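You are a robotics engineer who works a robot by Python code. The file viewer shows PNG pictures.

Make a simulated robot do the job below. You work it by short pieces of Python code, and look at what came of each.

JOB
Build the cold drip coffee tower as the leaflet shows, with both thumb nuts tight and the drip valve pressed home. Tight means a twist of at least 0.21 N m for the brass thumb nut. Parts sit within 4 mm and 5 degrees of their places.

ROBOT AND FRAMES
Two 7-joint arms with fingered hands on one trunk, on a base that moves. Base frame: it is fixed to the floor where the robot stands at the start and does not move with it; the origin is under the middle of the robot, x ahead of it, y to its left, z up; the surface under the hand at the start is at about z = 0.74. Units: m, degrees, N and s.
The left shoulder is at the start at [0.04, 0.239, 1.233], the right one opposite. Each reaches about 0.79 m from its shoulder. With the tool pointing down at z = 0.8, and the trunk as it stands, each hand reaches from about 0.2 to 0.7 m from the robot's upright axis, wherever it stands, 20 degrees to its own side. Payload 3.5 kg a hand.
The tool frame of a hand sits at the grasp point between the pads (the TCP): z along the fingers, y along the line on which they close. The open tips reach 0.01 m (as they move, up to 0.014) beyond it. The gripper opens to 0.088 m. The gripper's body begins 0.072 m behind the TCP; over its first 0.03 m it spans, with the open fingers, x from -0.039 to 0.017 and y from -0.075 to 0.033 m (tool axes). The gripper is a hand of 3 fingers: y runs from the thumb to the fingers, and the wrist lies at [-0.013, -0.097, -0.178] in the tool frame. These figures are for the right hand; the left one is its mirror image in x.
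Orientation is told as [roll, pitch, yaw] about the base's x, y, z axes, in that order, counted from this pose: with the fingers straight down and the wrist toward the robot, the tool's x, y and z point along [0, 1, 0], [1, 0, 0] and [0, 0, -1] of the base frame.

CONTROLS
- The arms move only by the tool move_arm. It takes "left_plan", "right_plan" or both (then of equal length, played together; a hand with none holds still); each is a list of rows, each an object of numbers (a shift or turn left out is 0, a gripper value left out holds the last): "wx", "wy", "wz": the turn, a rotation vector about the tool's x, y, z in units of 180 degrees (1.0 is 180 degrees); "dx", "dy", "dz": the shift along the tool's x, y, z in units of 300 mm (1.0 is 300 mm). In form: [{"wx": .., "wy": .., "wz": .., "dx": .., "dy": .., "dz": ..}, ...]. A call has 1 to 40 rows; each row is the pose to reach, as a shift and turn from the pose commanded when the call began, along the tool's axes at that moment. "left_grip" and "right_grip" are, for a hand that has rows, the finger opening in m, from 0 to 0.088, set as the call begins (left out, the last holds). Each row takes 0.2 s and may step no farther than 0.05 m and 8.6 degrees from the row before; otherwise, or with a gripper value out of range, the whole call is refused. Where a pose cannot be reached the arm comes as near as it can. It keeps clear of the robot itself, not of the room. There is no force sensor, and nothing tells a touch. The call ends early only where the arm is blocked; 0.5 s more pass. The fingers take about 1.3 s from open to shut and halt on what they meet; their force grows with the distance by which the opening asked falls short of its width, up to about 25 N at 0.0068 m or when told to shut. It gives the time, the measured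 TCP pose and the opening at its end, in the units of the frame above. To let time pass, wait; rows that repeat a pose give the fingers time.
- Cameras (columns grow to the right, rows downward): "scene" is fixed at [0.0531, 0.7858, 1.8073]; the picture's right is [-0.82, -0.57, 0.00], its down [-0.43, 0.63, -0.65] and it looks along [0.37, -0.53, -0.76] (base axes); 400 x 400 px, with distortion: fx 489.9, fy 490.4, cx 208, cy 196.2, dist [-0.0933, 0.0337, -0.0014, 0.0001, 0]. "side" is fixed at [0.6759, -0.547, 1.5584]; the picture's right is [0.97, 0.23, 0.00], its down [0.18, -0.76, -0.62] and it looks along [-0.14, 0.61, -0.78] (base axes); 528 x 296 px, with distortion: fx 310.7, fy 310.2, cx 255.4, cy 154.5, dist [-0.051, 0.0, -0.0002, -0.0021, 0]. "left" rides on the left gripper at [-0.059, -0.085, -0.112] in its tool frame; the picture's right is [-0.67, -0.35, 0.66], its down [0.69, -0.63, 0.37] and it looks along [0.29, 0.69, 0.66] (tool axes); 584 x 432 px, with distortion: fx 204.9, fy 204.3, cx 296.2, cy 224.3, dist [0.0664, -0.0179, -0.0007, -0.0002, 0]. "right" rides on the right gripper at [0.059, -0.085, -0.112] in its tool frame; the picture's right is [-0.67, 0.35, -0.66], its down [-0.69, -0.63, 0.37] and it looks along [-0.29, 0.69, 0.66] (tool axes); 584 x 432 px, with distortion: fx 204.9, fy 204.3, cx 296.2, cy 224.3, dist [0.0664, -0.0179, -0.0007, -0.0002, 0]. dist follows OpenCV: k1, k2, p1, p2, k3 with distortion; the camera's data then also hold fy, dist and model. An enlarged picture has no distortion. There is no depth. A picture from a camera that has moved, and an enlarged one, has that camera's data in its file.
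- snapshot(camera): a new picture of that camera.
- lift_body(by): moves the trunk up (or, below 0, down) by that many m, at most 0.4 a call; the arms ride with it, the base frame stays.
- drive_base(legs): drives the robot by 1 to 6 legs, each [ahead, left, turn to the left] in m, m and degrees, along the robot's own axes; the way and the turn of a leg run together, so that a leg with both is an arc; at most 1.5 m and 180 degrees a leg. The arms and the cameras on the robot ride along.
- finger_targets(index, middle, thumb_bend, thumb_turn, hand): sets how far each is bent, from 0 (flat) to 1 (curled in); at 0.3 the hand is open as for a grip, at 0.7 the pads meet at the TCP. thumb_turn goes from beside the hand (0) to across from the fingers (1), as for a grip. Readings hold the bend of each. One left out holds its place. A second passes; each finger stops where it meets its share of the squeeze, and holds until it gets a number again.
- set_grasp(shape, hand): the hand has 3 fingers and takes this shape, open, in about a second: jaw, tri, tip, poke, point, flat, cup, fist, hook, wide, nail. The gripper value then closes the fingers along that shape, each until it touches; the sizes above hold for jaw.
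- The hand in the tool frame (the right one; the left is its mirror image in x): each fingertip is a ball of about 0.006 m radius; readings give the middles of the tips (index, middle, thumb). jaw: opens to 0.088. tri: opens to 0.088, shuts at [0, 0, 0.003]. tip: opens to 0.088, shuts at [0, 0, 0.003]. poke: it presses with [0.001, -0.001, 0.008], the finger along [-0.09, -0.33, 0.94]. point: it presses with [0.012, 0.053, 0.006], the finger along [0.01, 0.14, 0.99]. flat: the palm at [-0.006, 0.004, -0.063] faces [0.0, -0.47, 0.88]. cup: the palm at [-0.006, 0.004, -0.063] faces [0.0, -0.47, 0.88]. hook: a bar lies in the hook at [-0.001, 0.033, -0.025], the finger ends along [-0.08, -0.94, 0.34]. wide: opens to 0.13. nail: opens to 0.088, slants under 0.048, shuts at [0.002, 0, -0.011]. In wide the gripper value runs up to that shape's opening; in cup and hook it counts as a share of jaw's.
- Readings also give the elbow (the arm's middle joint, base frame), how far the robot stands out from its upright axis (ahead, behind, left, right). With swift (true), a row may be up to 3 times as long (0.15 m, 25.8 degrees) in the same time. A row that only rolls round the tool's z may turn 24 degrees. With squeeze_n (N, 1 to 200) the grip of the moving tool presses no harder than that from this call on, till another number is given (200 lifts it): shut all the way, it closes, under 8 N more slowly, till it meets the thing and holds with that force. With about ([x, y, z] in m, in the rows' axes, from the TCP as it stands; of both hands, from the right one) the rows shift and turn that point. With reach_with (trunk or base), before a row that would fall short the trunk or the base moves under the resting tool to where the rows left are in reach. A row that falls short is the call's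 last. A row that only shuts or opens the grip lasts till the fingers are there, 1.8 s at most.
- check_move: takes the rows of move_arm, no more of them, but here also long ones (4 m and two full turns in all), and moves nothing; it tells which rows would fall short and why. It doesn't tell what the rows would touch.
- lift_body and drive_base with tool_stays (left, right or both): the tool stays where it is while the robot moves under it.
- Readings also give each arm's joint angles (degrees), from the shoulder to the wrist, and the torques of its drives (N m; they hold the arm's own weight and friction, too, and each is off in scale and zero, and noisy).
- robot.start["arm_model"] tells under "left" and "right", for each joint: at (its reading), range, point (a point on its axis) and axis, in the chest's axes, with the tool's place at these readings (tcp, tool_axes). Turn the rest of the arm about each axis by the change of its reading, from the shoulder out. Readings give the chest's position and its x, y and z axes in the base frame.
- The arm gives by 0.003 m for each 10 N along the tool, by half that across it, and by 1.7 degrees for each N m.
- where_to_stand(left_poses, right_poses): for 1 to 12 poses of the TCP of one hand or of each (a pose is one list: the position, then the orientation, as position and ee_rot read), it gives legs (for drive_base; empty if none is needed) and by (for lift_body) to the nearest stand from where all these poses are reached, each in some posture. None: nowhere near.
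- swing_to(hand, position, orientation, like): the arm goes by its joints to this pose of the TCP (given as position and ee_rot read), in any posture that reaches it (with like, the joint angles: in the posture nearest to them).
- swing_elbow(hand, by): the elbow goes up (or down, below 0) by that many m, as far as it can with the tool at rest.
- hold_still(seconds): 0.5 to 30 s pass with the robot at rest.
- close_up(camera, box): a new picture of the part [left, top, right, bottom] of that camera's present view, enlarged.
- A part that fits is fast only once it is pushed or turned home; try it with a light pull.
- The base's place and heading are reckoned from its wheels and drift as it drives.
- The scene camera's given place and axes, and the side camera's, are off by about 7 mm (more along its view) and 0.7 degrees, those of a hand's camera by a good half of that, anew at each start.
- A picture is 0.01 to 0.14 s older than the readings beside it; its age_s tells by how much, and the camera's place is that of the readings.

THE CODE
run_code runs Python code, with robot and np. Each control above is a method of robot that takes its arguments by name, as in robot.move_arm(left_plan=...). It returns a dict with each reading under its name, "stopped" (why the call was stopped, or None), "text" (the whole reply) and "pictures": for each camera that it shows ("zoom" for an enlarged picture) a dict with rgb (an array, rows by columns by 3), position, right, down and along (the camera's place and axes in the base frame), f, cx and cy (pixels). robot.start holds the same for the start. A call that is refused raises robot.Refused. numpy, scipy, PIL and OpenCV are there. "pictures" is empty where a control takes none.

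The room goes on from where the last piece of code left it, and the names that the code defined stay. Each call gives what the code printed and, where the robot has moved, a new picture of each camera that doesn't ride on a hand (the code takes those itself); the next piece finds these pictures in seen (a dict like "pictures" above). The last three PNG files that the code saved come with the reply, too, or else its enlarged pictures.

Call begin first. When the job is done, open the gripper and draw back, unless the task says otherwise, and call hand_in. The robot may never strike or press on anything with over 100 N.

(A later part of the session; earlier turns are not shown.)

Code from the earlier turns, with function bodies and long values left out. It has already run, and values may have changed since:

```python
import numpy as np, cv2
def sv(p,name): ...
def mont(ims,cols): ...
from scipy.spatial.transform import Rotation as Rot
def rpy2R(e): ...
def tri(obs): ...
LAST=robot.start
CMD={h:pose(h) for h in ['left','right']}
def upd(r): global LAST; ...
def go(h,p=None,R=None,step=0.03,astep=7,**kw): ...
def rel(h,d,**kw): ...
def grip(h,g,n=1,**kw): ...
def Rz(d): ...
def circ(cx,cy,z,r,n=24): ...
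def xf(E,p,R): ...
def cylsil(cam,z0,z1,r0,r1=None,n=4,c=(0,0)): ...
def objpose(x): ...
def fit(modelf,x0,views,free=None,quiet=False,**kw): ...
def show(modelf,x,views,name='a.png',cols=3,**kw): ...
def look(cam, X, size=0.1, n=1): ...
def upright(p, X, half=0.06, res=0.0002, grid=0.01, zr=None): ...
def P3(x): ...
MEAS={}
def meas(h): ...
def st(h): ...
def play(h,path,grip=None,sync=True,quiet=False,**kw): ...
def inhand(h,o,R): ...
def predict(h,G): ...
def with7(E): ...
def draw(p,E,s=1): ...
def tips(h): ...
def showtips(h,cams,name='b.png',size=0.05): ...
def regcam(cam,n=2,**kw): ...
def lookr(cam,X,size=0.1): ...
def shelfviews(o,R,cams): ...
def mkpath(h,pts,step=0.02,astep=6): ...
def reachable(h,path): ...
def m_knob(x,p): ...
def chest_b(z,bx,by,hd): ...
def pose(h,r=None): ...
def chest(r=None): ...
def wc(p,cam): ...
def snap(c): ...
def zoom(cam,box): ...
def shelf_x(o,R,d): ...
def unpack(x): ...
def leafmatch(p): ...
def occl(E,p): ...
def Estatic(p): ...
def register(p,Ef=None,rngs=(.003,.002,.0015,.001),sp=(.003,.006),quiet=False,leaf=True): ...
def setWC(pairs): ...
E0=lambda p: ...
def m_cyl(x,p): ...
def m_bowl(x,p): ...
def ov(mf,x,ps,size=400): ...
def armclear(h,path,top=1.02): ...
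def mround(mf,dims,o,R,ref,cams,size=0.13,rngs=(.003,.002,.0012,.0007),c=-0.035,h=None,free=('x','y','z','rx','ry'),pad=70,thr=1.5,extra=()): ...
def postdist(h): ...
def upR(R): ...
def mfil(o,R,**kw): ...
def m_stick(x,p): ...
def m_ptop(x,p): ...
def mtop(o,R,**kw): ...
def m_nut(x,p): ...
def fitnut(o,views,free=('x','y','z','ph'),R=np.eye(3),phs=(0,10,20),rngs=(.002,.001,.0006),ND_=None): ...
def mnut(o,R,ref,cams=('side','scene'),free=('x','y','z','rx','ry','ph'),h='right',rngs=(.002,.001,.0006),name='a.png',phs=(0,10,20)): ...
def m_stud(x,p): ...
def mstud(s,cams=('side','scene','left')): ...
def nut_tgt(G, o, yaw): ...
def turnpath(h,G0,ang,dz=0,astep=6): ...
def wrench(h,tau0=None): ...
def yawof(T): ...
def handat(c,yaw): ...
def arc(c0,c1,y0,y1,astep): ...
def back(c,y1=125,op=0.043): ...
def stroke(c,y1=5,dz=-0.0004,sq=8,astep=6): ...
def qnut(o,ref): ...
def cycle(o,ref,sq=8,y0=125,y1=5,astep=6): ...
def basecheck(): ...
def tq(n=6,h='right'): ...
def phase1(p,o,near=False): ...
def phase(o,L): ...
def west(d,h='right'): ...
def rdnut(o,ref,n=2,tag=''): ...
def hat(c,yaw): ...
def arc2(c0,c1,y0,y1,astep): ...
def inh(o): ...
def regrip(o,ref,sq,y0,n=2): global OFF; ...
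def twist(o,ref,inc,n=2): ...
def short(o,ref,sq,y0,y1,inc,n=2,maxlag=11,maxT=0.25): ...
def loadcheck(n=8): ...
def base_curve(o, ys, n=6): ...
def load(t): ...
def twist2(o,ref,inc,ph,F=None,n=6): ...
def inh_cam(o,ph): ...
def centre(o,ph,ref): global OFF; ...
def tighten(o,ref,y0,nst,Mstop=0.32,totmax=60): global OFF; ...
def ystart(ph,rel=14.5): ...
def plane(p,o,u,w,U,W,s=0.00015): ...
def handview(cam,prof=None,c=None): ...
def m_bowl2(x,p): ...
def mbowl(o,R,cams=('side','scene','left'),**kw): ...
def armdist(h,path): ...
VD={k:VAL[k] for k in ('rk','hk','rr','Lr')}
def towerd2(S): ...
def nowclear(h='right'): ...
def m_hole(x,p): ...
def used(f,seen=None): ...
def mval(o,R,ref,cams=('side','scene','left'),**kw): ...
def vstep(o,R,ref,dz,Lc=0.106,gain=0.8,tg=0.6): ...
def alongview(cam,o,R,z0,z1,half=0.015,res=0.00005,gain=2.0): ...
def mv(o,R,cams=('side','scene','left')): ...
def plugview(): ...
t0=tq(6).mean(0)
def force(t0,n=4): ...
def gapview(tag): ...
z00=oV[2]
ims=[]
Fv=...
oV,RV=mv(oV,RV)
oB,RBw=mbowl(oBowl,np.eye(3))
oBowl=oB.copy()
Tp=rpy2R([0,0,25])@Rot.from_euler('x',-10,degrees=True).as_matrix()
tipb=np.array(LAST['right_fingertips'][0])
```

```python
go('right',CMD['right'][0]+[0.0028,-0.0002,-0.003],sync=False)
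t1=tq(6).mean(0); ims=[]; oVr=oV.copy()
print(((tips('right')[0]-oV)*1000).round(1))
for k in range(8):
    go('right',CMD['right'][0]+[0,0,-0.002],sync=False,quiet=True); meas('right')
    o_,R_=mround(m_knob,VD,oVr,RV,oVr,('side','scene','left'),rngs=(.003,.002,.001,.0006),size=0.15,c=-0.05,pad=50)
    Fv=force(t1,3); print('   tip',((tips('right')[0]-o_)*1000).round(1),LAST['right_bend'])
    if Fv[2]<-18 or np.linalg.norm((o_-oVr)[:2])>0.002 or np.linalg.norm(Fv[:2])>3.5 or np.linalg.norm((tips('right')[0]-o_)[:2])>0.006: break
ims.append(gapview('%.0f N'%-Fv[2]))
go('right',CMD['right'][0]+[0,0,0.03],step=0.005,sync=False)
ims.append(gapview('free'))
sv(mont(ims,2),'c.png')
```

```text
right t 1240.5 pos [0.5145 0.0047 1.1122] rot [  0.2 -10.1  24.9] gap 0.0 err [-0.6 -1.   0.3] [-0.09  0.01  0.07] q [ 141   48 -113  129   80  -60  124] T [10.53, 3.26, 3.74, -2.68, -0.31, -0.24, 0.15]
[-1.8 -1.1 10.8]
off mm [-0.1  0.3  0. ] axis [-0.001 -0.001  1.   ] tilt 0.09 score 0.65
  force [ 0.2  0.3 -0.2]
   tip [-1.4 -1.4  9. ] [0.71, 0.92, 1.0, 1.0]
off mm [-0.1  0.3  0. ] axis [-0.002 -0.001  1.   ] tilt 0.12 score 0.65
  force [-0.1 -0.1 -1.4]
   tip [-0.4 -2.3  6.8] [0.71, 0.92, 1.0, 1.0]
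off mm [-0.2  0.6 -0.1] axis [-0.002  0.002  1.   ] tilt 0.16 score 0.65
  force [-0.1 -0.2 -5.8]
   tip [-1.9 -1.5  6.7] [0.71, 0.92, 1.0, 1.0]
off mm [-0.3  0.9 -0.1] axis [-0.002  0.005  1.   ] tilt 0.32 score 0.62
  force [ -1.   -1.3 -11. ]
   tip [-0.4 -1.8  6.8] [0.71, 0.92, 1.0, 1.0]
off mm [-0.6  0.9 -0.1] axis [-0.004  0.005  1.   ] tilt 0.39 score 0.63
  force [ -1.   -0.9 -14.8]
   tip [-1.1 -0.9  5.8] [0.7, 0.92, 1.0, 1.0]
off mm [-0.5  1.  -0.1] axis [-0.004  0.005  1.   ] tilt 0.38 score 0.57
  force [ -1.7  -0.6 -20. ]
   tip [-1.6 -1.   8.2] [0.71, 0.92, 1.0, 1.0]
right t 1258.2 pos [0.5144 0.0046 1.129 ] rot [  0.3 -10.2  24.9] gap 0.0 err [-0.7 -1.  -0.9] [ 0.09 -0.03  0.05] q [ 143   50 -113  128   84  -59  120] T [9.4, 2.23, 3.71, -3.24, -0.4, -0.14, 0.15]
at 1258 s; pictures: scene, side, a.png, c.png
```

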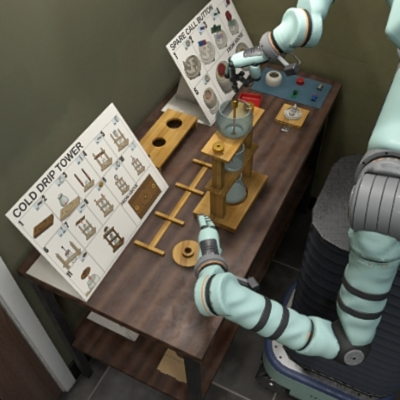

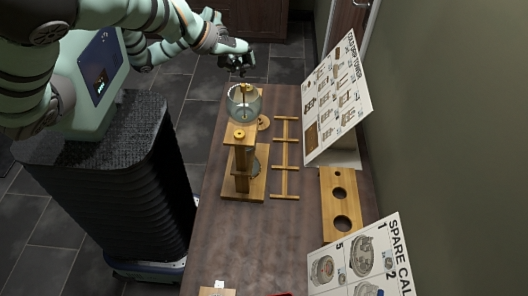

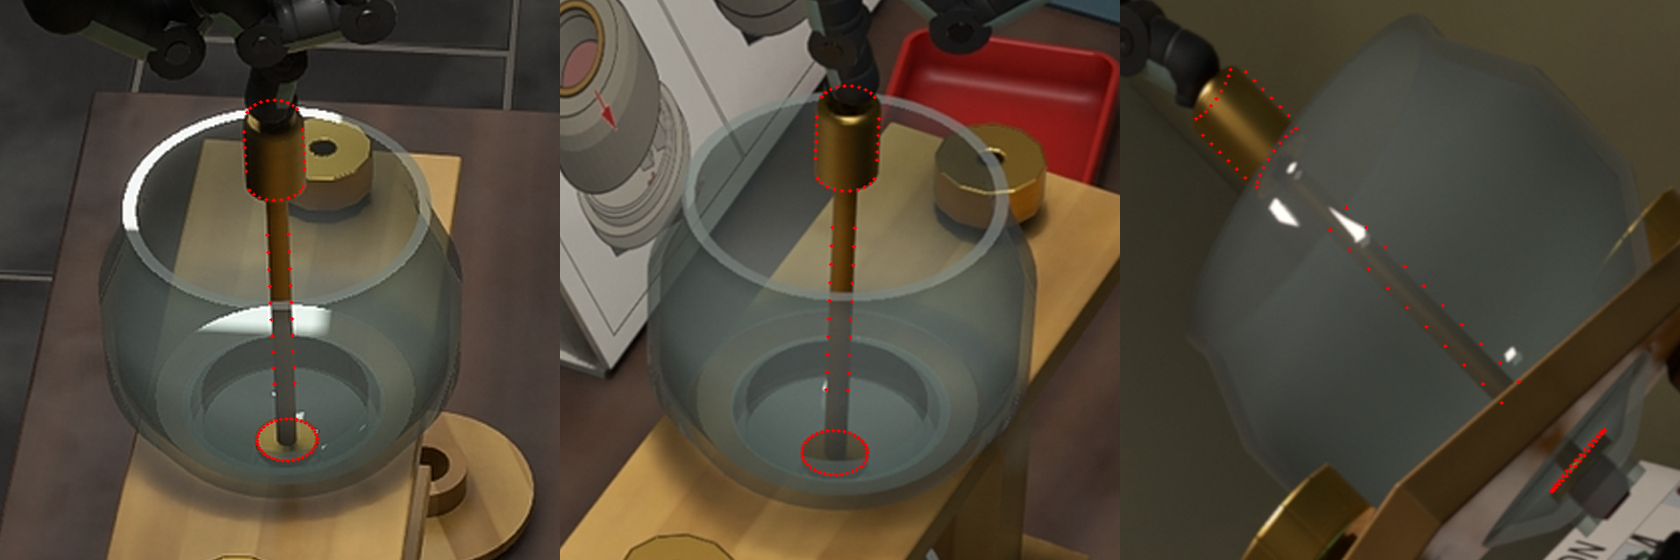

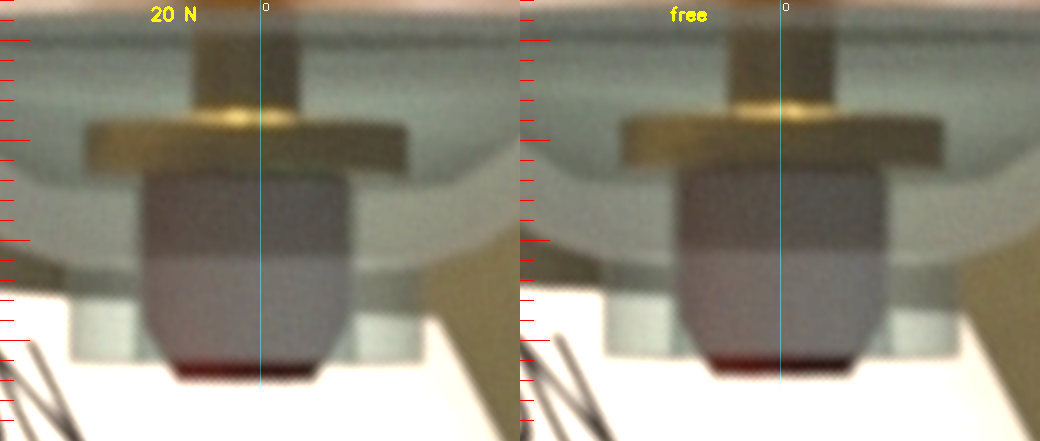

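```python
rel('right',[0,0,0.02],quiet=True)
upd(robot.set_grasp(shape='jaw',hand='right')) if False else None
pth=mkpath('right',[([0.50,-0.16,1.16],[0,-15,35]),([0.47,-0.24,1.06],[0,-33,55])],step=0.025,astep=6)
print(reachable('right',pth),armdist('right',pth))
play('right',pth); upd(robot.set_grasp(shape='jaw',hand='right')); nowclear(); print(LAST['right_elbow'])
oLd=np.array([0.503,0.228,0.75])
L=[look(c,oLd,0.1) for c in ('side','scene','left')]
sv(mont([p['rgb'] for p in L],3),'a.png')
```

```text
right hand would fall short: row 8, 9, 10, 11, 12, 13 (row 8: joint 1, 3, 4 at its end (1 is at the shoulder); short by 0.022 m and 5.0 degrees; another posture of the arm reaches the last pose; with reach_with the robot looks for a place from which the rows are in reach)
right fingertips at the last pose, as now bent (base frame): [[0.47, -0.236, 1.058], [0.464, -0.262, 1.091], [0.455, -0.252, 1.087]]
False (np.float64(0.253), np.float64(0.182), np.float64(0.0246), array([ 0.16, -0.56,  1.21]), array([ 132.,  133., -145.,  142.,  135.,  -19.,  -50.]))
right t 1261.7 pos [ 0.5017 -0.1609  1.1597] rot [ -0.2 -15.   35.5] gap 0.0 err [31.7 79.1 99.7] [-12.97  12.66 -19.44] q [ 167   92 -146  144   81  -41   75] T [5.83, -5.41, 3.93, -2.35, -0.23, 0.04, 0.15]
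arm axis to tower 0.342 elbow [ 0.27  -0.499  1.382] wrist [ 0.394 -0.251  1.308]
[0.2704, -0.4981, 1.382]
at 1263 s; pictures: scene, side, a.png
```

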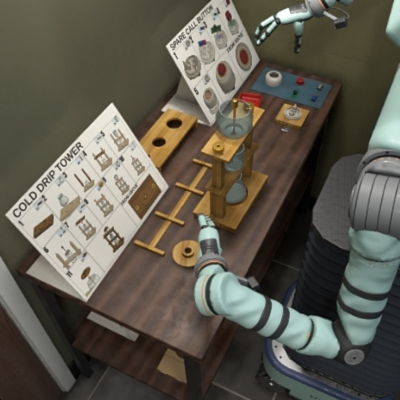

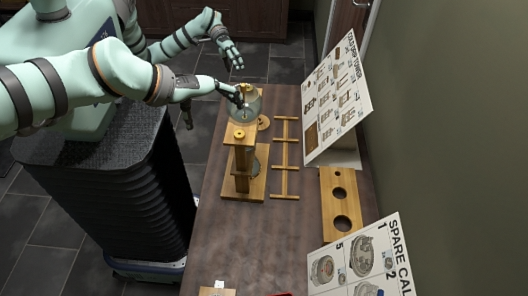

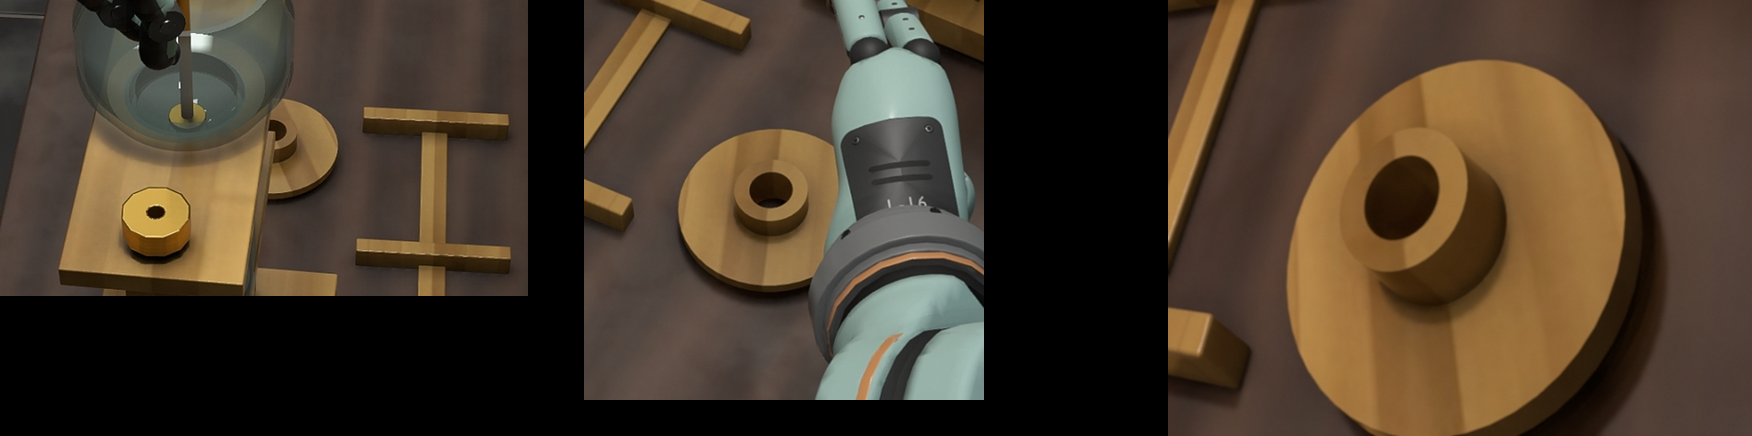

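```python
meas('right'); CMD['right']=MEAS['right']
r=upd(robot.swing_elbow(hand='right',by=-0.25)); print(r['stopped'],LAST['right_elbow']); st('right'); CMD['right']=MEAS['right']; nowclear()
pth=mkpath('right',[([0.49,-0.25,1.12],[0,-25,48]),([0.47,-0.26,1.07],[0,-33,55])],step=0.025,astep=6)
ok=reachable('right',pth); print(armdist('right',pth))
if ok:
    play('right',pth); nowclear(); CMD['right']=MEAS['right']
```

```text
None [0.2704, -0.4981, 1.382]
right t 1263.5 pos [ 0.5017 -0.161   1.1597] rot [ -0.2 -15.   35.5] gap 0.0871 err [0. 0. 0.] [0. 0. 0.] q [ 167   92 -146  144   81  -41   75] T [5.47, -5.34, 4.07, -2.58, -0.26, 0.1, 0.1]
arm axis to tower 0.342 elbow [ 0.27  -0.499  1.382] wrist [ 0.395 -0.251  1.307]
right hand would fall short: row 1, 2, 3, 4, 5, 6, 7 (row 1: joint 1, 3, 4 at its end (1 is at the shoulder); short by 0.02 m and 3.0 degrees; another posture of the arm reaches the last pose; with reach_with the robot looks for a place from which the rows are in reach)
right fingertips at the last pose, as now bent (base frame): [[0.491, -0.22, 1.095], [0.503, -0.226, 1.094], [0.447, -0.291, 1.041]]
(np.float64(0.293), np.float64(0.283), np.float64(0.0125), array([ 0.13, -0.55,  1.16]), array([ 141.,  145., -145.,  141.,  126.,  -35.,  -33.]))
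at 1264 s; pictures: scene, side
```

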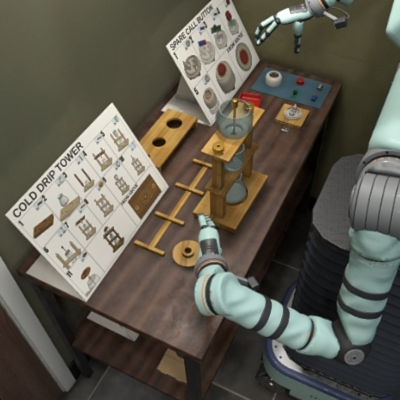

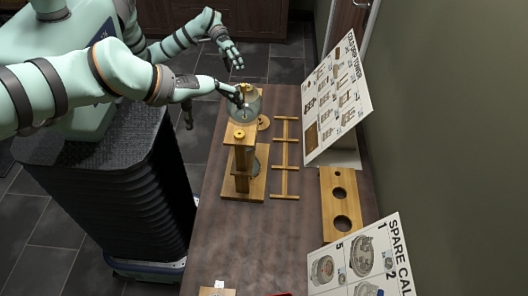

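```python
pth=mkpath('right',[([0.60,-0.18,1.17],[0,-8,35]),([0.64,-0.22,1.14],[0,-8,45])],step=0.025,astep=6)
ok=reachable('right',pth); print(armdist('right',pth))
if ok:
    play('right',pth); nowclear()
    r=upd(robot.swing_elbow(hand='right',by=-0.25)); print(r['stopped'],LAST['right_elbow']); st('right'); nowclear()
    for tgp,tgr in (([0.56,-0.20,1.07],[0,-33,75]),([0.58,-0.22,1.07],[0,-33,85]),([0.52,-0.22,1.07],[0,-33,65])):
        pth=mkpath('right',[(tgp,tgr)],step=0.025,astep=6); print(tgp,tgr,reachable('right',pth),armdist('right',pth))
```

```text
(np.float64(0.288), np.float64(0.267), np.float64(0.0001), array([ 0.34, -0.48,  1.36]), array([ 136.,   86., -129.,  108.,  132.,  -36.,    2.]))
right t 1265.7 pos [ 0.6407 -0.2197  1.1399] rot [ 0.1 -8.4 44.6] gap 0.0871 err [ 0.7  0.3 -0.1] [ 0.39 -0.23 -0.34] q [ 128   88 -118  108  126  -39    8] T [10.45, -2.49, 5.24, -1.84, -0.04, 0.42, 0.18]
arm axis to tower 0.359 elbow [ 0.338 -0.488  1.344] wrist [ 0.562 -0.313  1.303]
None [0.4099, -0.4471, 1.1046]
right t 1268.1 pos [ 0.6399 -0.2202  1.1392] rot [ 0.1 -8.  45. ] gap 0.0872 err [-0.7 -0.5 -0.7] [-0.26  0.24  0.28] q [  52   55   -3  106  110 -111   40] T [12.09, 7.13, 4.13, 1.25, 0.04, 0.23, 0.14]
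arm axis to tower 0.345 elbow [ 0.41  -0.452  1.102] wrist [ 0.562 -0.315  1.304]
[0.56, -0.2, 1.07] [0, -33, 75] True (np.float64(0.261), np.float64(0.293), np.float64(0.0), array([ 0.33, -0.42,  0.97]), array([  26.,   35.,   17.,  115.,  125., -103.,   -2.]))
[0.58, -0.22, 1.07] [0, -33, 85] True (np.float64(0.284), np.float64(0.307), np.float64(0.0), array([ 0.35, -0.43,  0.99]), array([  31.,   38.,   15.,  101.,  139., -112.,   -9.]))
[0.52, -0.22, 1.07] [0, -33, 65] True (np.float64(0.271), np.float64(0.299), np.float64(0.0), array([ 0.27, -0.44,  0.95]), array([ 15.,  34.,  24., 129., 119., -99.,   6.]))
at 1268 s; pictures: scene, side
```

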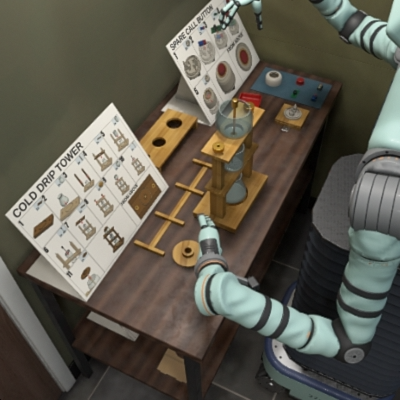

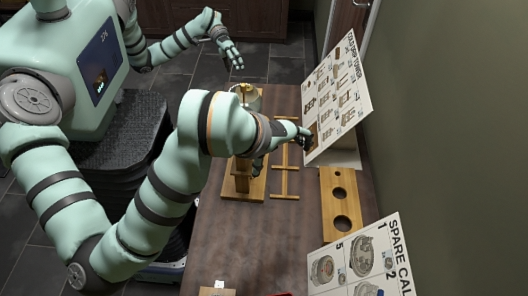

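```python
pth=mkpath('right',[([0.56,-0.21,1.06],[0,-33,75])],step=0.025,astep=6)
if reachable('right',pth): play('right',pth); nowclear()
q=regcam('left',2)
def m_lid(x,p):
    o,R=objpose(x); cam=R.T@(p['position']-o)   # origin: top of the boss
    def near(z,r,n,th=0.25):
        c=circ(0,0,z,r,n); v=(c[:,:2]@cam[:2])>th*r*np.linalg.norm(cam[:2]); return np.c_[c,v]
    E=[with7(cylsil(cam,-x['hb']+0.001,-0.001,x['rb'],n=5))]
    if cam[2]>0: E+=[with7(circ(0,0,0,x['rb'],24)),with7(circ(0,0,0,x['rh'],20)),near(-x['hb'],x['rb'],24),with7(circ(0,0,-x['hb'],x['r'],48)),near(-x['hb']-x['t'],x['r'],48)]
    else: E+=[near(0,x['rb'],24),near(-x['hb'],x['r'],48),near(-x['hb']-x['t'],x['r'],48)]
    return xf(np.vstack(E),o,R)
L=[lookr(c,oLd+[0,0,0.005],0.11) for c in ('side','scene','left')]
print(tri([(L[1],(185,192)),(L[2],(236,200))]))
xl=dict(x=0.503,y=0.228,z=0.768,rx=0,ry=0,R0=np.eye(3),rb=0.015,rh=0.009,hb=0.015,r=0.040,t=0.006)
sv(mont([draw(p,m_lid(xl,p)) for p in L],3),'a.png')
```

```text
right t 1269.9 pos [ 0.5584 -0.2116  1.06  ] rot [  0.1 -33.   75.2] gap 0.0872 err [-1.6 -1.6  0. ] [0.06 0.04 0.26] q [  24   34   19  114  127 -105   -3] T [8.72, 7.1, 2.8, 2.61, 0.22, 0.48, 0.17]
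arm axis to tower 0.312 elbow [ 0.318 -0.422  0.96 ] wrist [ 0.524 -0.386  1.157]
reg world mm [-0.5  0.2 -2.3] deg [-0.07  0.21  0.12] n 387 111 med 0.44 0.11
(array([0.5074, 0.2323, 0.763 ]), [0.5, 0.5])
at 1270 s; pictures: scene, side, a.png
```

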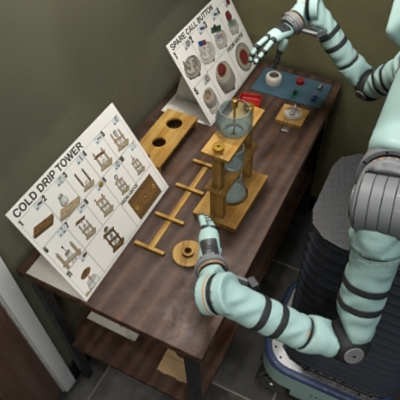

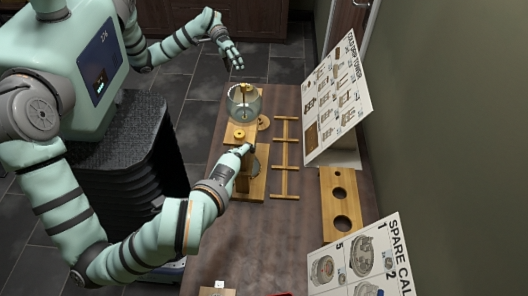

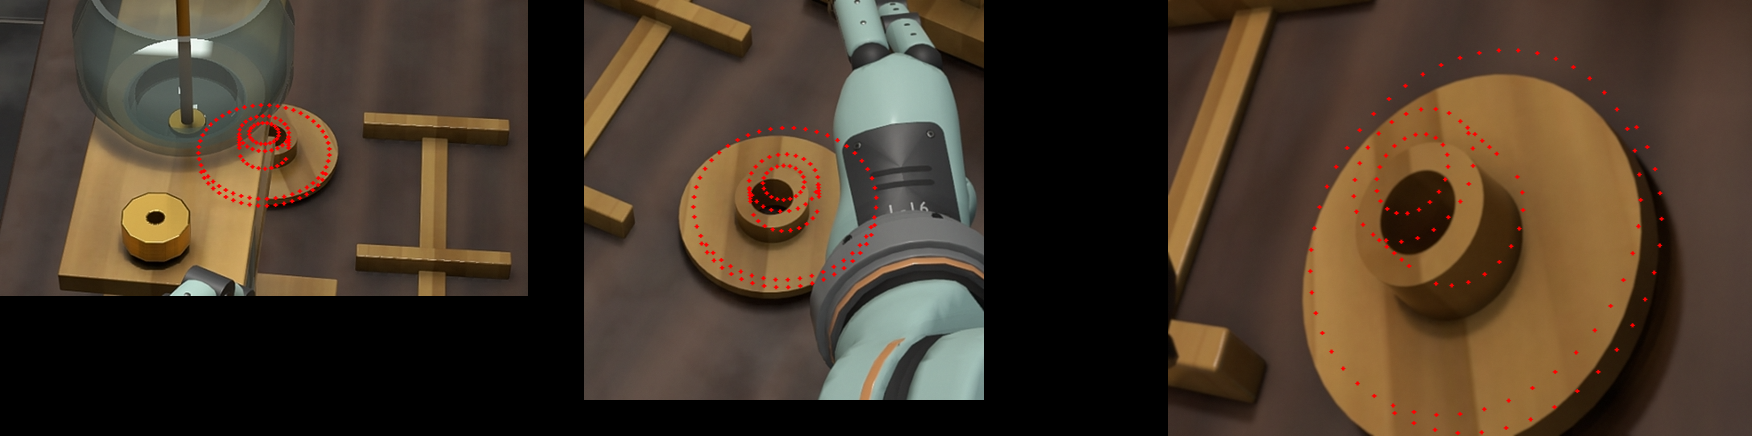

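```python
Xl,res=tri([(L[1],(772-584,196)),(L[2],(1417-1168,213))]); print(Xl,res)
xl.update(x=Xl[0],y=Xl[1],z=Xl[2],hb=0.014,t=0.005)
xl=fit(m_lid,xl,L[1:],free=['x','y','z','rb','rh','hb','r','t'],rngs=(.003,.002,.001,.0006))
xl=fit(m_lid,xl,L,free=['x','y','z','rb','rh','hb','r','t'],rngs=(.001,.0006))
show(m_lid,xl,L,pad=20)
```

```text
[0.506  0.2327 0.7605] [0.1, 0.1]
{'x': 0.5062, 'y': 0.2326, 'z': 0.7604, 'rb': 0.016, 'rh': 0.0094, 'hb': 0.0121, 'r': 0.0412, 't': -0.0001}
  n,res [(106, 0.1), (115, 0.1)]
{'x': 0.5058, 'y': 0.2331, 'z': 0.7611, 'rb': 0.016, 'rh': 0.0094, 'hb': 0.012, 'r': 0.0412, 't': -0.0001}
  n,res [(75, 0.27), (106, 0.06), (115, 0.28)]
at 1270 s; pictures: a.png
```

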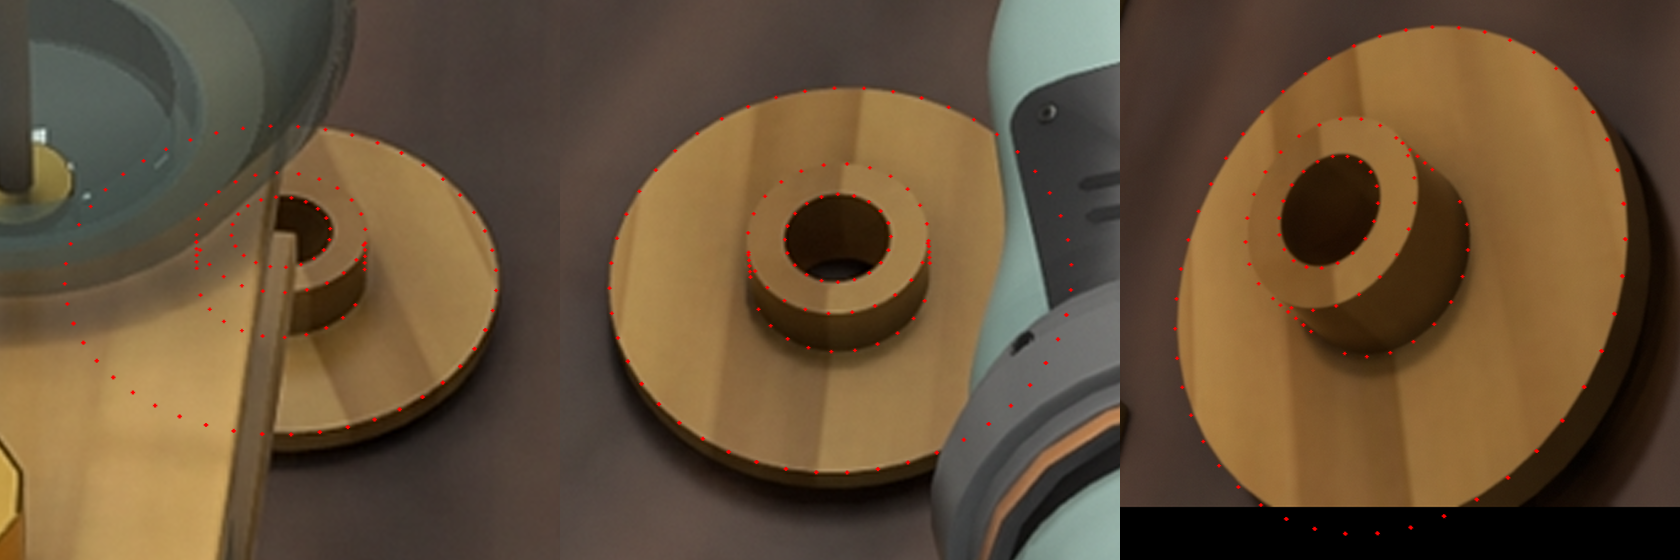

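```python
LD=dict(rb=0.016,rh=0.0094,hb=0.012,r=0.0412,t=0.005); oLd=P3(xl); oLd0=oLd.copy()
upd(robot.set_grasp(shape='tri',hand='left')); grip('left',0.05,quiet=True)
TL=rpy2R([0,0,-25])
pg=oLd+TL@[-0.0007,0,0.0005]
pth=mkpath('left',[([0.47,0.26,0.88],TL),(pg+[0,0,0.03],TL)],step=0.02)
ok=reachable('left',pth+[(pg,TL)]); print(armdist('left',pth+[(pg,TL)]))
if ok:
    play('left',pth); nowclear('left')
    print(((tips('left')-oLd)@TL*1000).round(1).tolist())
    go('left',pg+[0,0,0.008],TL,step=0.01)
    go('left',pg,TL,step=0.004,sync=False)
    print(((tips('left')-oLd)@TL*1000).round(1).tolist())
    showtips('left',('side','scene','left'))
```

```text
(np.float64(0.163), np.float64(0.224), np.float64(0.0), array([0.14, 0.28, 0.89]), array([  9.,  14.,  -2., 103.,  55., -85.,  -1.]))
left t 1275.5 pos [0.505  0.2311 0.7919] rot [  0.2  -0.  -25.1] gap 0.0511 err [-0.5 -1.3  1.3] [ 0.16 -0.08 -0.08] q [ 10  16  -2 108  58 -91   5] T [6.6, 1.91, 2.57, 4.63, 0.14, 0.54, -0.01]
arm axis to tower 0.181 elbow [0.145 0.284 0.895] wrist [0.422 0.283 0.971]
[[-9.5, 31.2, -28.0], [6.5, 31.5, -27.6], [-2.0, -31.2, -27.9]]
left t 1276.4 pos [0.5065 0.2323 0.7685] rot [  0.2   0.1 -25.1] gap 0.0511 err [ 1.  -0.2 -0.1] [ 0.18 -0.01 -0.08] q [  9  14  -2 105  56 -87   0] T [6.52, 1.39, 2.44, 5.07, 0.18, 0.52, 0.0]
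left t 1277.5 pos [0.5062 0.2316 0.7616] rot [ -0.2   0.1 -25.1] gap 0.0511 err [ 0.7 -0.9  1.1] [-0.16  0.17 -0.11] q [  9  14  -2 104  55 -85  -1] T [6.64, 2.46, 3.03, 3.74, 0.06, 0.29, 0.03]
[[-8.6, 32.1, 2.3], [6.3, 31.1, 2.2], [-1.1, -30.3, 2.3]]
at 1278 s; pictures: scene, side, b.png
```

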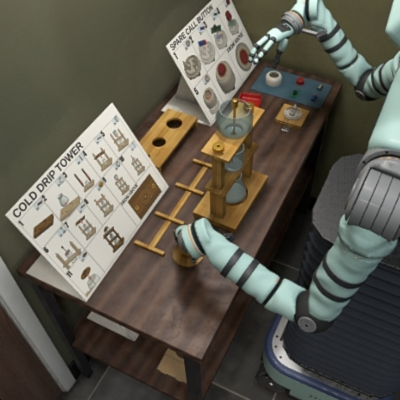

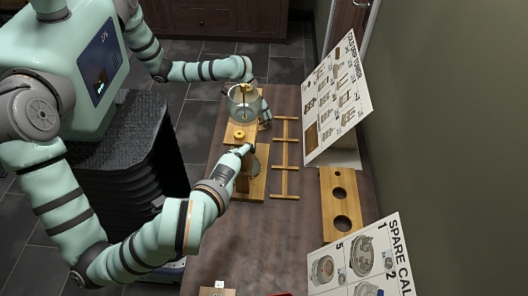

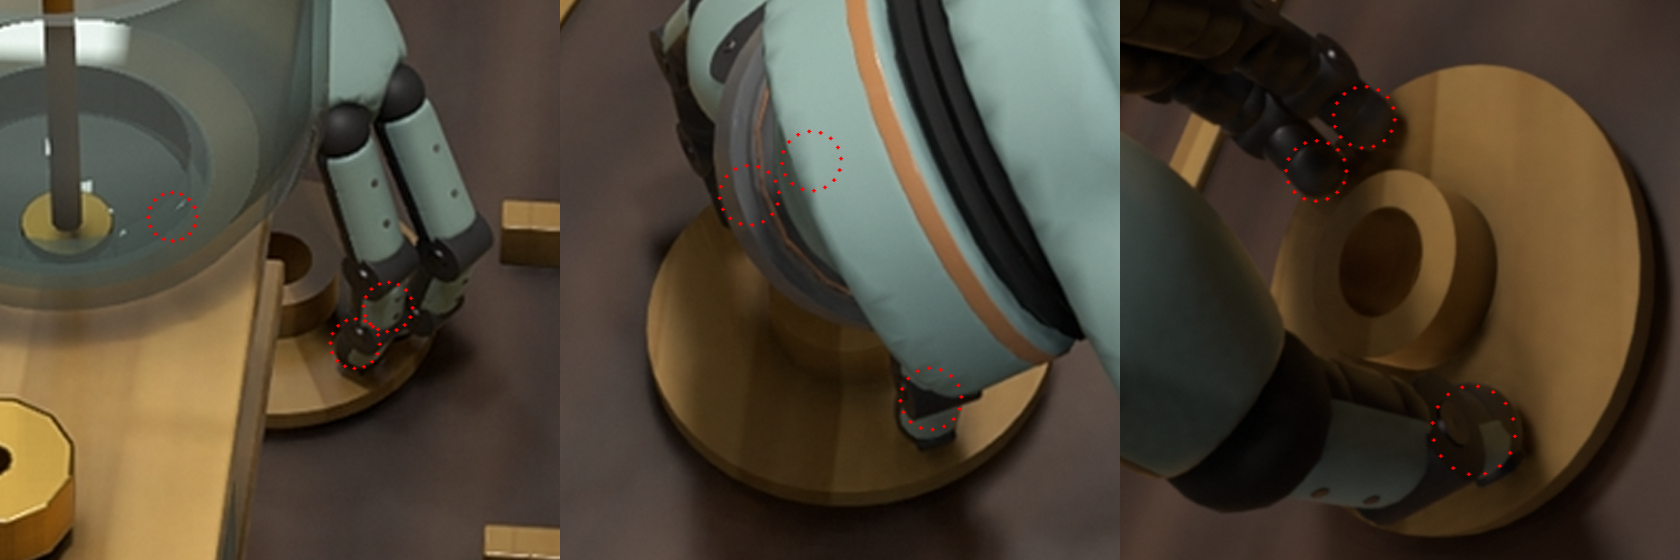

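```python
go('left',CMD['left'][0]+TL@[0.001,0,0.0016],sync=False)
grip('left',0.0,squeeze_n=6)
print(((tips('left')-oLd)@TL*1000).round(1).tolist())
G=inhand('left',oLd,np.eye(3))
rel('left',[0,0,0.012],step=0.004,sync=False)
upd(robot.hold_still(seconds=2)); meas('left')
oLd,RLd=predict('left',G)
def mlid(o,R,ref,cams,extra=(),**kw):
    kw.setdefault('pad',25)
    return mround(m_lid,LD,o,R,ref,cams,size=0.11,c=-0.012,h='left',extra=extra,rngs=(.003,.002,.001,.0006),**kw)
oLd,RLd=mlid(oLd,RLd,oLd0,('side','scene'),extra=[look('left',oLd-[0,0,0.012],0.11)]); print(LAST['left_finger_gap'])
```

```text
left t 1278.2 pos [0.5064 0.2326 0.7612] rot [ -0.2   0.  -25.1] gap 0.0513 err [ 0.4 -0.8  2.3] [-0.15  0.12 -0.08] q [  9  14  -2 103  56 -85  -1] T [5.94, 2.41, 2.62, 3.34, -0.25, 0.14, -0.04]
left t 1278.9 pos [0.5066 0.2328 0.761 ] rot [ -0.2  -0.  -25.1] gap 0.0386 err [ 0.6 -0.6  2. ] [-0.15  0.04 -0.07] q [  9  14  -2 103  56 -85  -1] T [4.74, 1.41, 2.1, 3.47, -0.03, 0.01, 0.04]
[[-6.7, 22.8, 3.4], [6.0, 26.4, 3.5], [0.3, -23.9, 1.9]]
left t 1280.0 pos [0.5059 0.233  0.7711] rot [ -0.3   0.2 -25. ] gap 0.0259 err [-0.  -0.4  0.2] [-0.17  0.27 -0.03] q [  9  15  -2 105  57 -88   1] T [6.15, 2.42, 2.69, 4.38, 0.13, 0.38, -0.04]
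off mm [-2.9  1.6  9. ] axis [ 0.024 -0.064  0.998] tilt 3.9 score 0.12
  tips [[-5.0, 15.5, -0.4], [8.2, 14.7, 1.2], [0.3, -16.1, 0.1]]
0.0213
at 1282 s; pictures: scene, side, a.png
```

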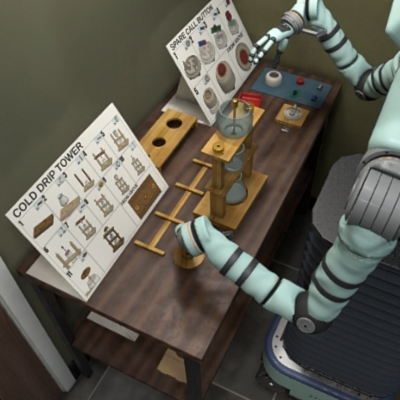

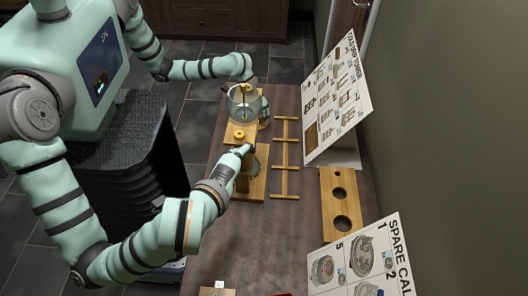

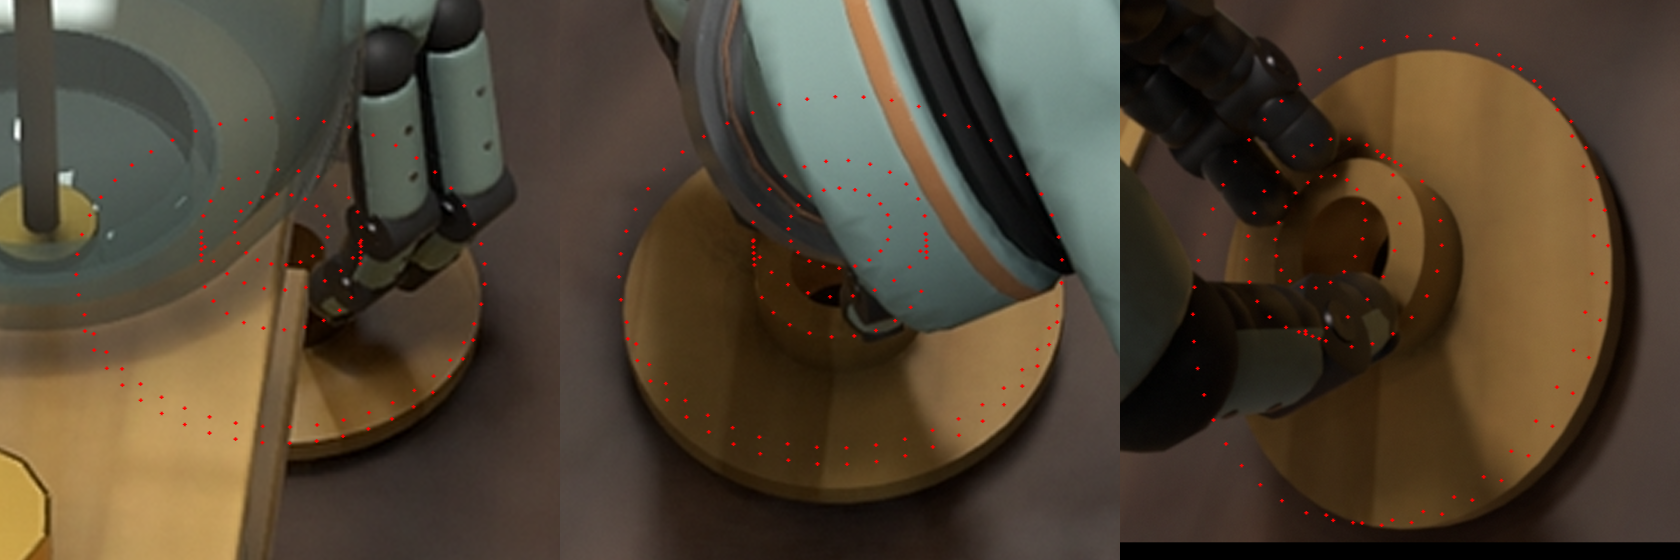

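```python
grip('left',0.046)
oLd,RLd=mlid(oLd0,np.eye(3),oLd0,('side','scene'),free=('x','y'))
tl0=tq(4,'left').mean(0)
pg=oLd+TL@[0.0003,0,0.0]+[0,0,0.0005]
go('left',pg+[0,0,0.004],TL,step=0.004,sync=False)
go('left',pg,TL,step=0.002,sync=False)
w,s=west(tq(4,'left').mean(0)-tl0,'left'); print('force',w[:3].round(1))
print(((tips('left')-oLd)@TL*1000).round(1).tolist())
grip('left',0.0,squeeze_n=8); upd(robot.hold_still(seconds=1)); meas('left'); print(LAST['left_finger_gap'])
w,s=west(tq(4,'left').mean(0)-tl0,'left'); print('force',w[:3].round(1))
print(((tips('left')-oLd)@TL*1000).round(1).tolist())
p=look('left',oLd-[0,0,0.005],0.06); sv(np.clip(p['rgb']*1.6,0,255).astype(np.uint8),'b.png')
```

```text
left t 1283.0 pos [0.5058 0.2344 0.7715] rot [ -0.3   0.2 -25.1] gap 0.0452 err [-0.1  1.   0.6] [-0.17  0.25 -0.13] q [  9  15  -2 105  57 -88   1] T [7.14, 1.61, 2.54, 4.48, 0.19, 0.48, -0.01]
off mm [-1.6  0.5  0. ] axis [0. 0. 1.] tilt 0.0 score 0.14
  tips [[-6.1, 30.2, -8.0], [8.0, 30.2, -7.1], [1.7, -28.9, -8.2]]
left t 1285.7 pos [0.5053 0.2337 0.766 ] rot [ -0.3   0.2 -25.1] gap 0.0452 err [ 0.9 -0.1  0.5] [-0.16  0.26 -0.14] q [  9  15  -2 104  56 -86   0] T [6.79, 1.32, 2.45, 4.55, 0.18, 0.54, -0.01]
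left t 1286.5 pos [0.5052 0.2324 0.7613] rot [ -0.3   0.2 -25.1] gap 0.0452 err [ 0.9 -1.5 -0.2] [-0.21  0.29 -0.11] q [  9  15  -2 104  56 -85  -1] T [6.95, 1.14, 2.47, 4.7, 0.14, 0.43, 0.03]
force [-0.3 -0.   0.4]
[[-8.1, 30.5, 2.3], [6.0, 30.5, 3.2], [-0.2, -28.6, 1.9]]
left t 1289.8 pos [0.5054 0.2324 0.7613] rot [ -0.3   0.2 -25.1] gap 0.0286 err [ 1.  -1.5 -0.2] [-0.21  0.28 -0.11] q [  9  15  -2 104  56 -85  -1] T [6.71, 1.78, 2.68, 4.67, 0.23, 0.56, -0.05]
0.0268
force [-0.1 -0.  -0.1]
[[-7.7, 17.8, 2.7], [5.4, 20.0, 3.1], [0.8, -19.5, 1.4]]
at 1293 s; pictures: scene, side, a.png, b.png
```

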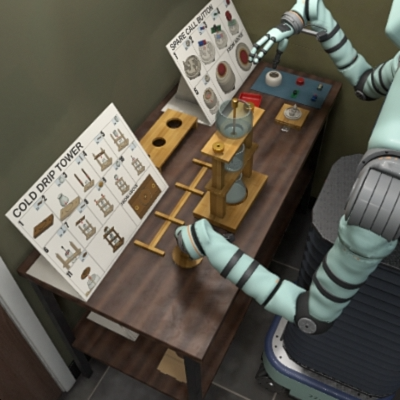

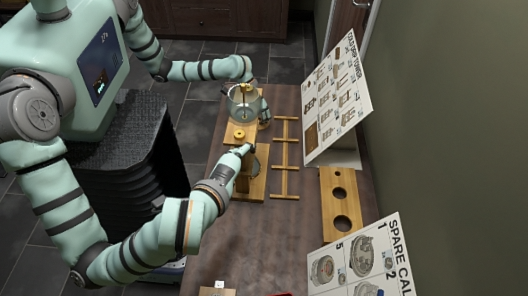

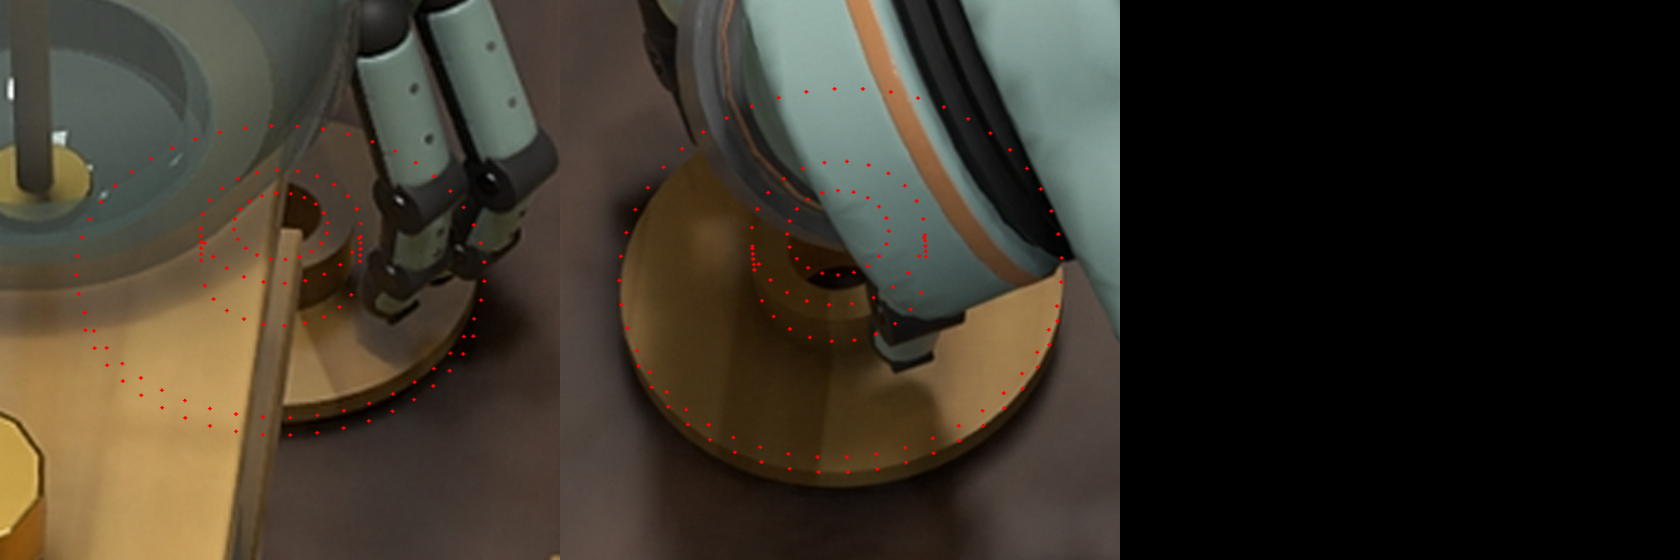

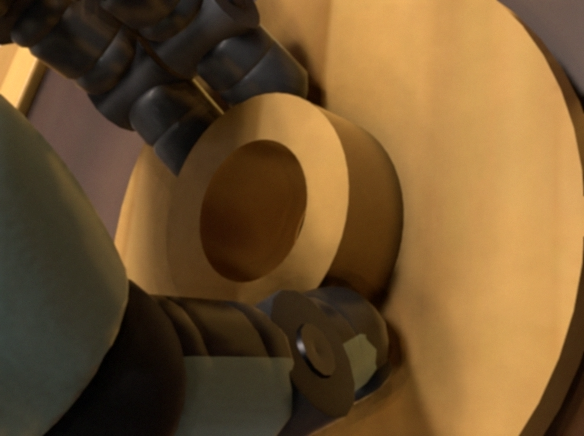

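```python
o_=MEAS['left'][0]+MEAS['left'][1]@[-0.0005,0,0]; o_[2]=oLd0[2]
oLd,RLd=mlid(o_,np.eye(3),oLd0,('side','scene'),extra=[look('left',o_-[0,0,0.012],0.11)],free=('x','y','z'))
G=inhand('left',oLd,RLd)
rel('left',[0,0,0.012],step=0.004,sync=False)
upd(robot.hold_still(seconds=2)); meas('left')
oLd,RLd=predict('left',G)
oLd,RLd=mlid(oLd,RLd,oLd0,('side','scene'),extra=[look('left',oLd-[0,0,0.012],0.11)]); print(LAST['left_finger_gap'])
```

```text
off mm [-0.3  0.9  2.2] axis [0. 0. 1.] tilt 0.0 score 0.26
  tips [[-8.6, 16.9, 4.9], [4.5, 19.0, 5.2], [-0.1, -20.5, 3.6]]
left t 1293.9 pos [0.5042 0.2345 0.7743] rot [ -0.3   0.2 -25.1] gap 0.0267 err [-0.2  0.6  0.7] [-0.19  0.32 -0.09] q [  9  15  -2 106  57 -88   2] T [7.27, 2.33, 2.43, 4.26, 0.18, 0.54, 0.01]
off mm [-1.4  2.7 13.3] axis [0.013 0.006 1.   ] tilt 0.83 score 0.29
  tips [[-8.3, 16.6, 3.4], [4.8, 18.7, 3.7], [-2.8, -21.2, 2.0]]
0.0273
at 1296 s; pictures: scene, side, a.png
```

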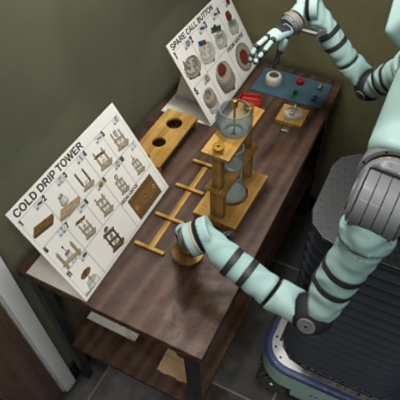

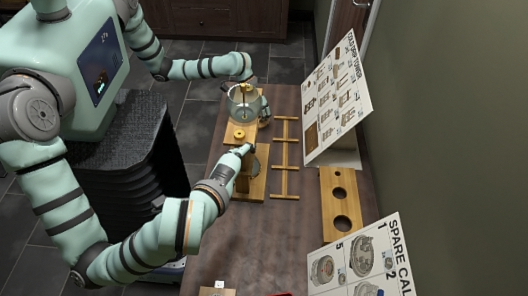

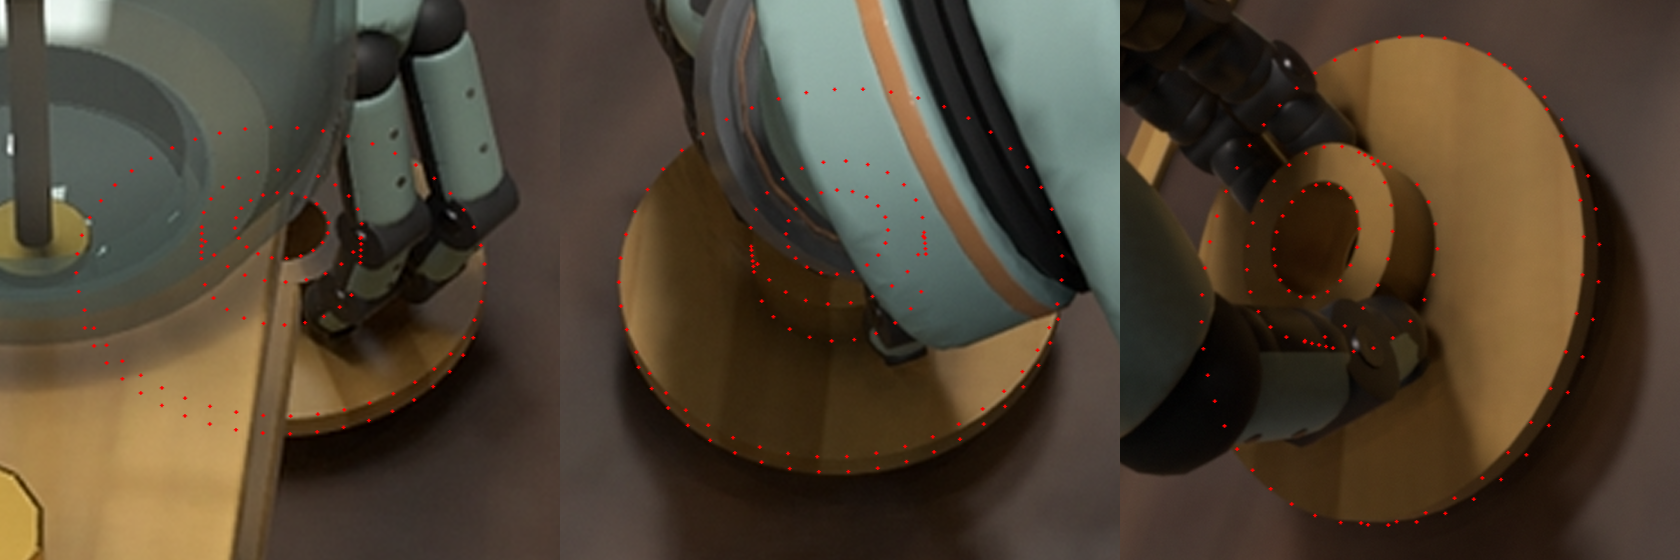

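```python
G=inhand('left',oLd,RLd)
TL2=rpy2R([0,0,-15])
pts=[([0.50,0.25,0.85],TL),([0.50,0.24,1.145],TL),([oBowl[0],oBowl[1],1.145],TL2)]
pth=mkpath('left',pts,step=0.015)
full=pth+[(np.array([oBowl[0],oBowl[1],1.088]),TL2)]
ok=reachable('left',full); print(armdist('left',full))
if ok:
    play('left',mkpath('left',pts[:2],step=0.015),sync=False); nowclear('left'); print(LAST['left_finger_gap'])
    oLd,RLd=predict('left',G)
    q=regcam('right',3); print(q['position'])
    oLd,RLd=mlid(oLd,RLd,oLd,('side','scene','right')); G=inhand('left',oLd,RLd)
    sv(np.clip(upright(lookr('right',oLd-[0,0,0.012],0.09),oLd,half=0.05,res=0.0001,grid=0.005,zr=(oLd[2]-0.035,oLd[2]+0.01)).astype(float)*1.6,0,255).astype(np.uint8),'b.png'); print(oLd)
```

```text
(np.float64(0.168), np.float64(0.123), np.float64(0.0002), array([0.4 , 0.3 , 1.14]), array([  77.,   31.,  -45.,  119.,   99., -130.,  109.]))
left t 1301.4 pos [0.4998 0.2411 1.145 ] rot [ -0.3   0.2 -25.1] gap 0.0265 err [-0.2  1.1  0. ] [-0.13  0.33 -0.05] q [  54   57   -5  121  124 -128   68] T [10.46, 5.03, 5.53, -0.06, -0.19, 0.4, -0.02]
arm axis to tower 0.355 elbow [0.285 0.441 1.117] wrist [0.417 0.293 1.325]
0.0265
reg world mm [-1.2 -0.3 -1.2] deg [-0.06 -0.01 -0.12] n 313 158 med 0.33 0.04
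[ 0.4723 -0.3306  1.1068]
off mm [1.4 0.7 0.4] axis [0.012 0.005 1.   ] tilt 0.75 score 0.55
  tips [[-9.5, 15.6, 3.8], [3.6, 17.7, 4.1], [-2.4, -21.9, 3.1]]
[0.5014 0.2431 1.1457]
at 1301 s; pictures: scene, side, a.png, b.png
```

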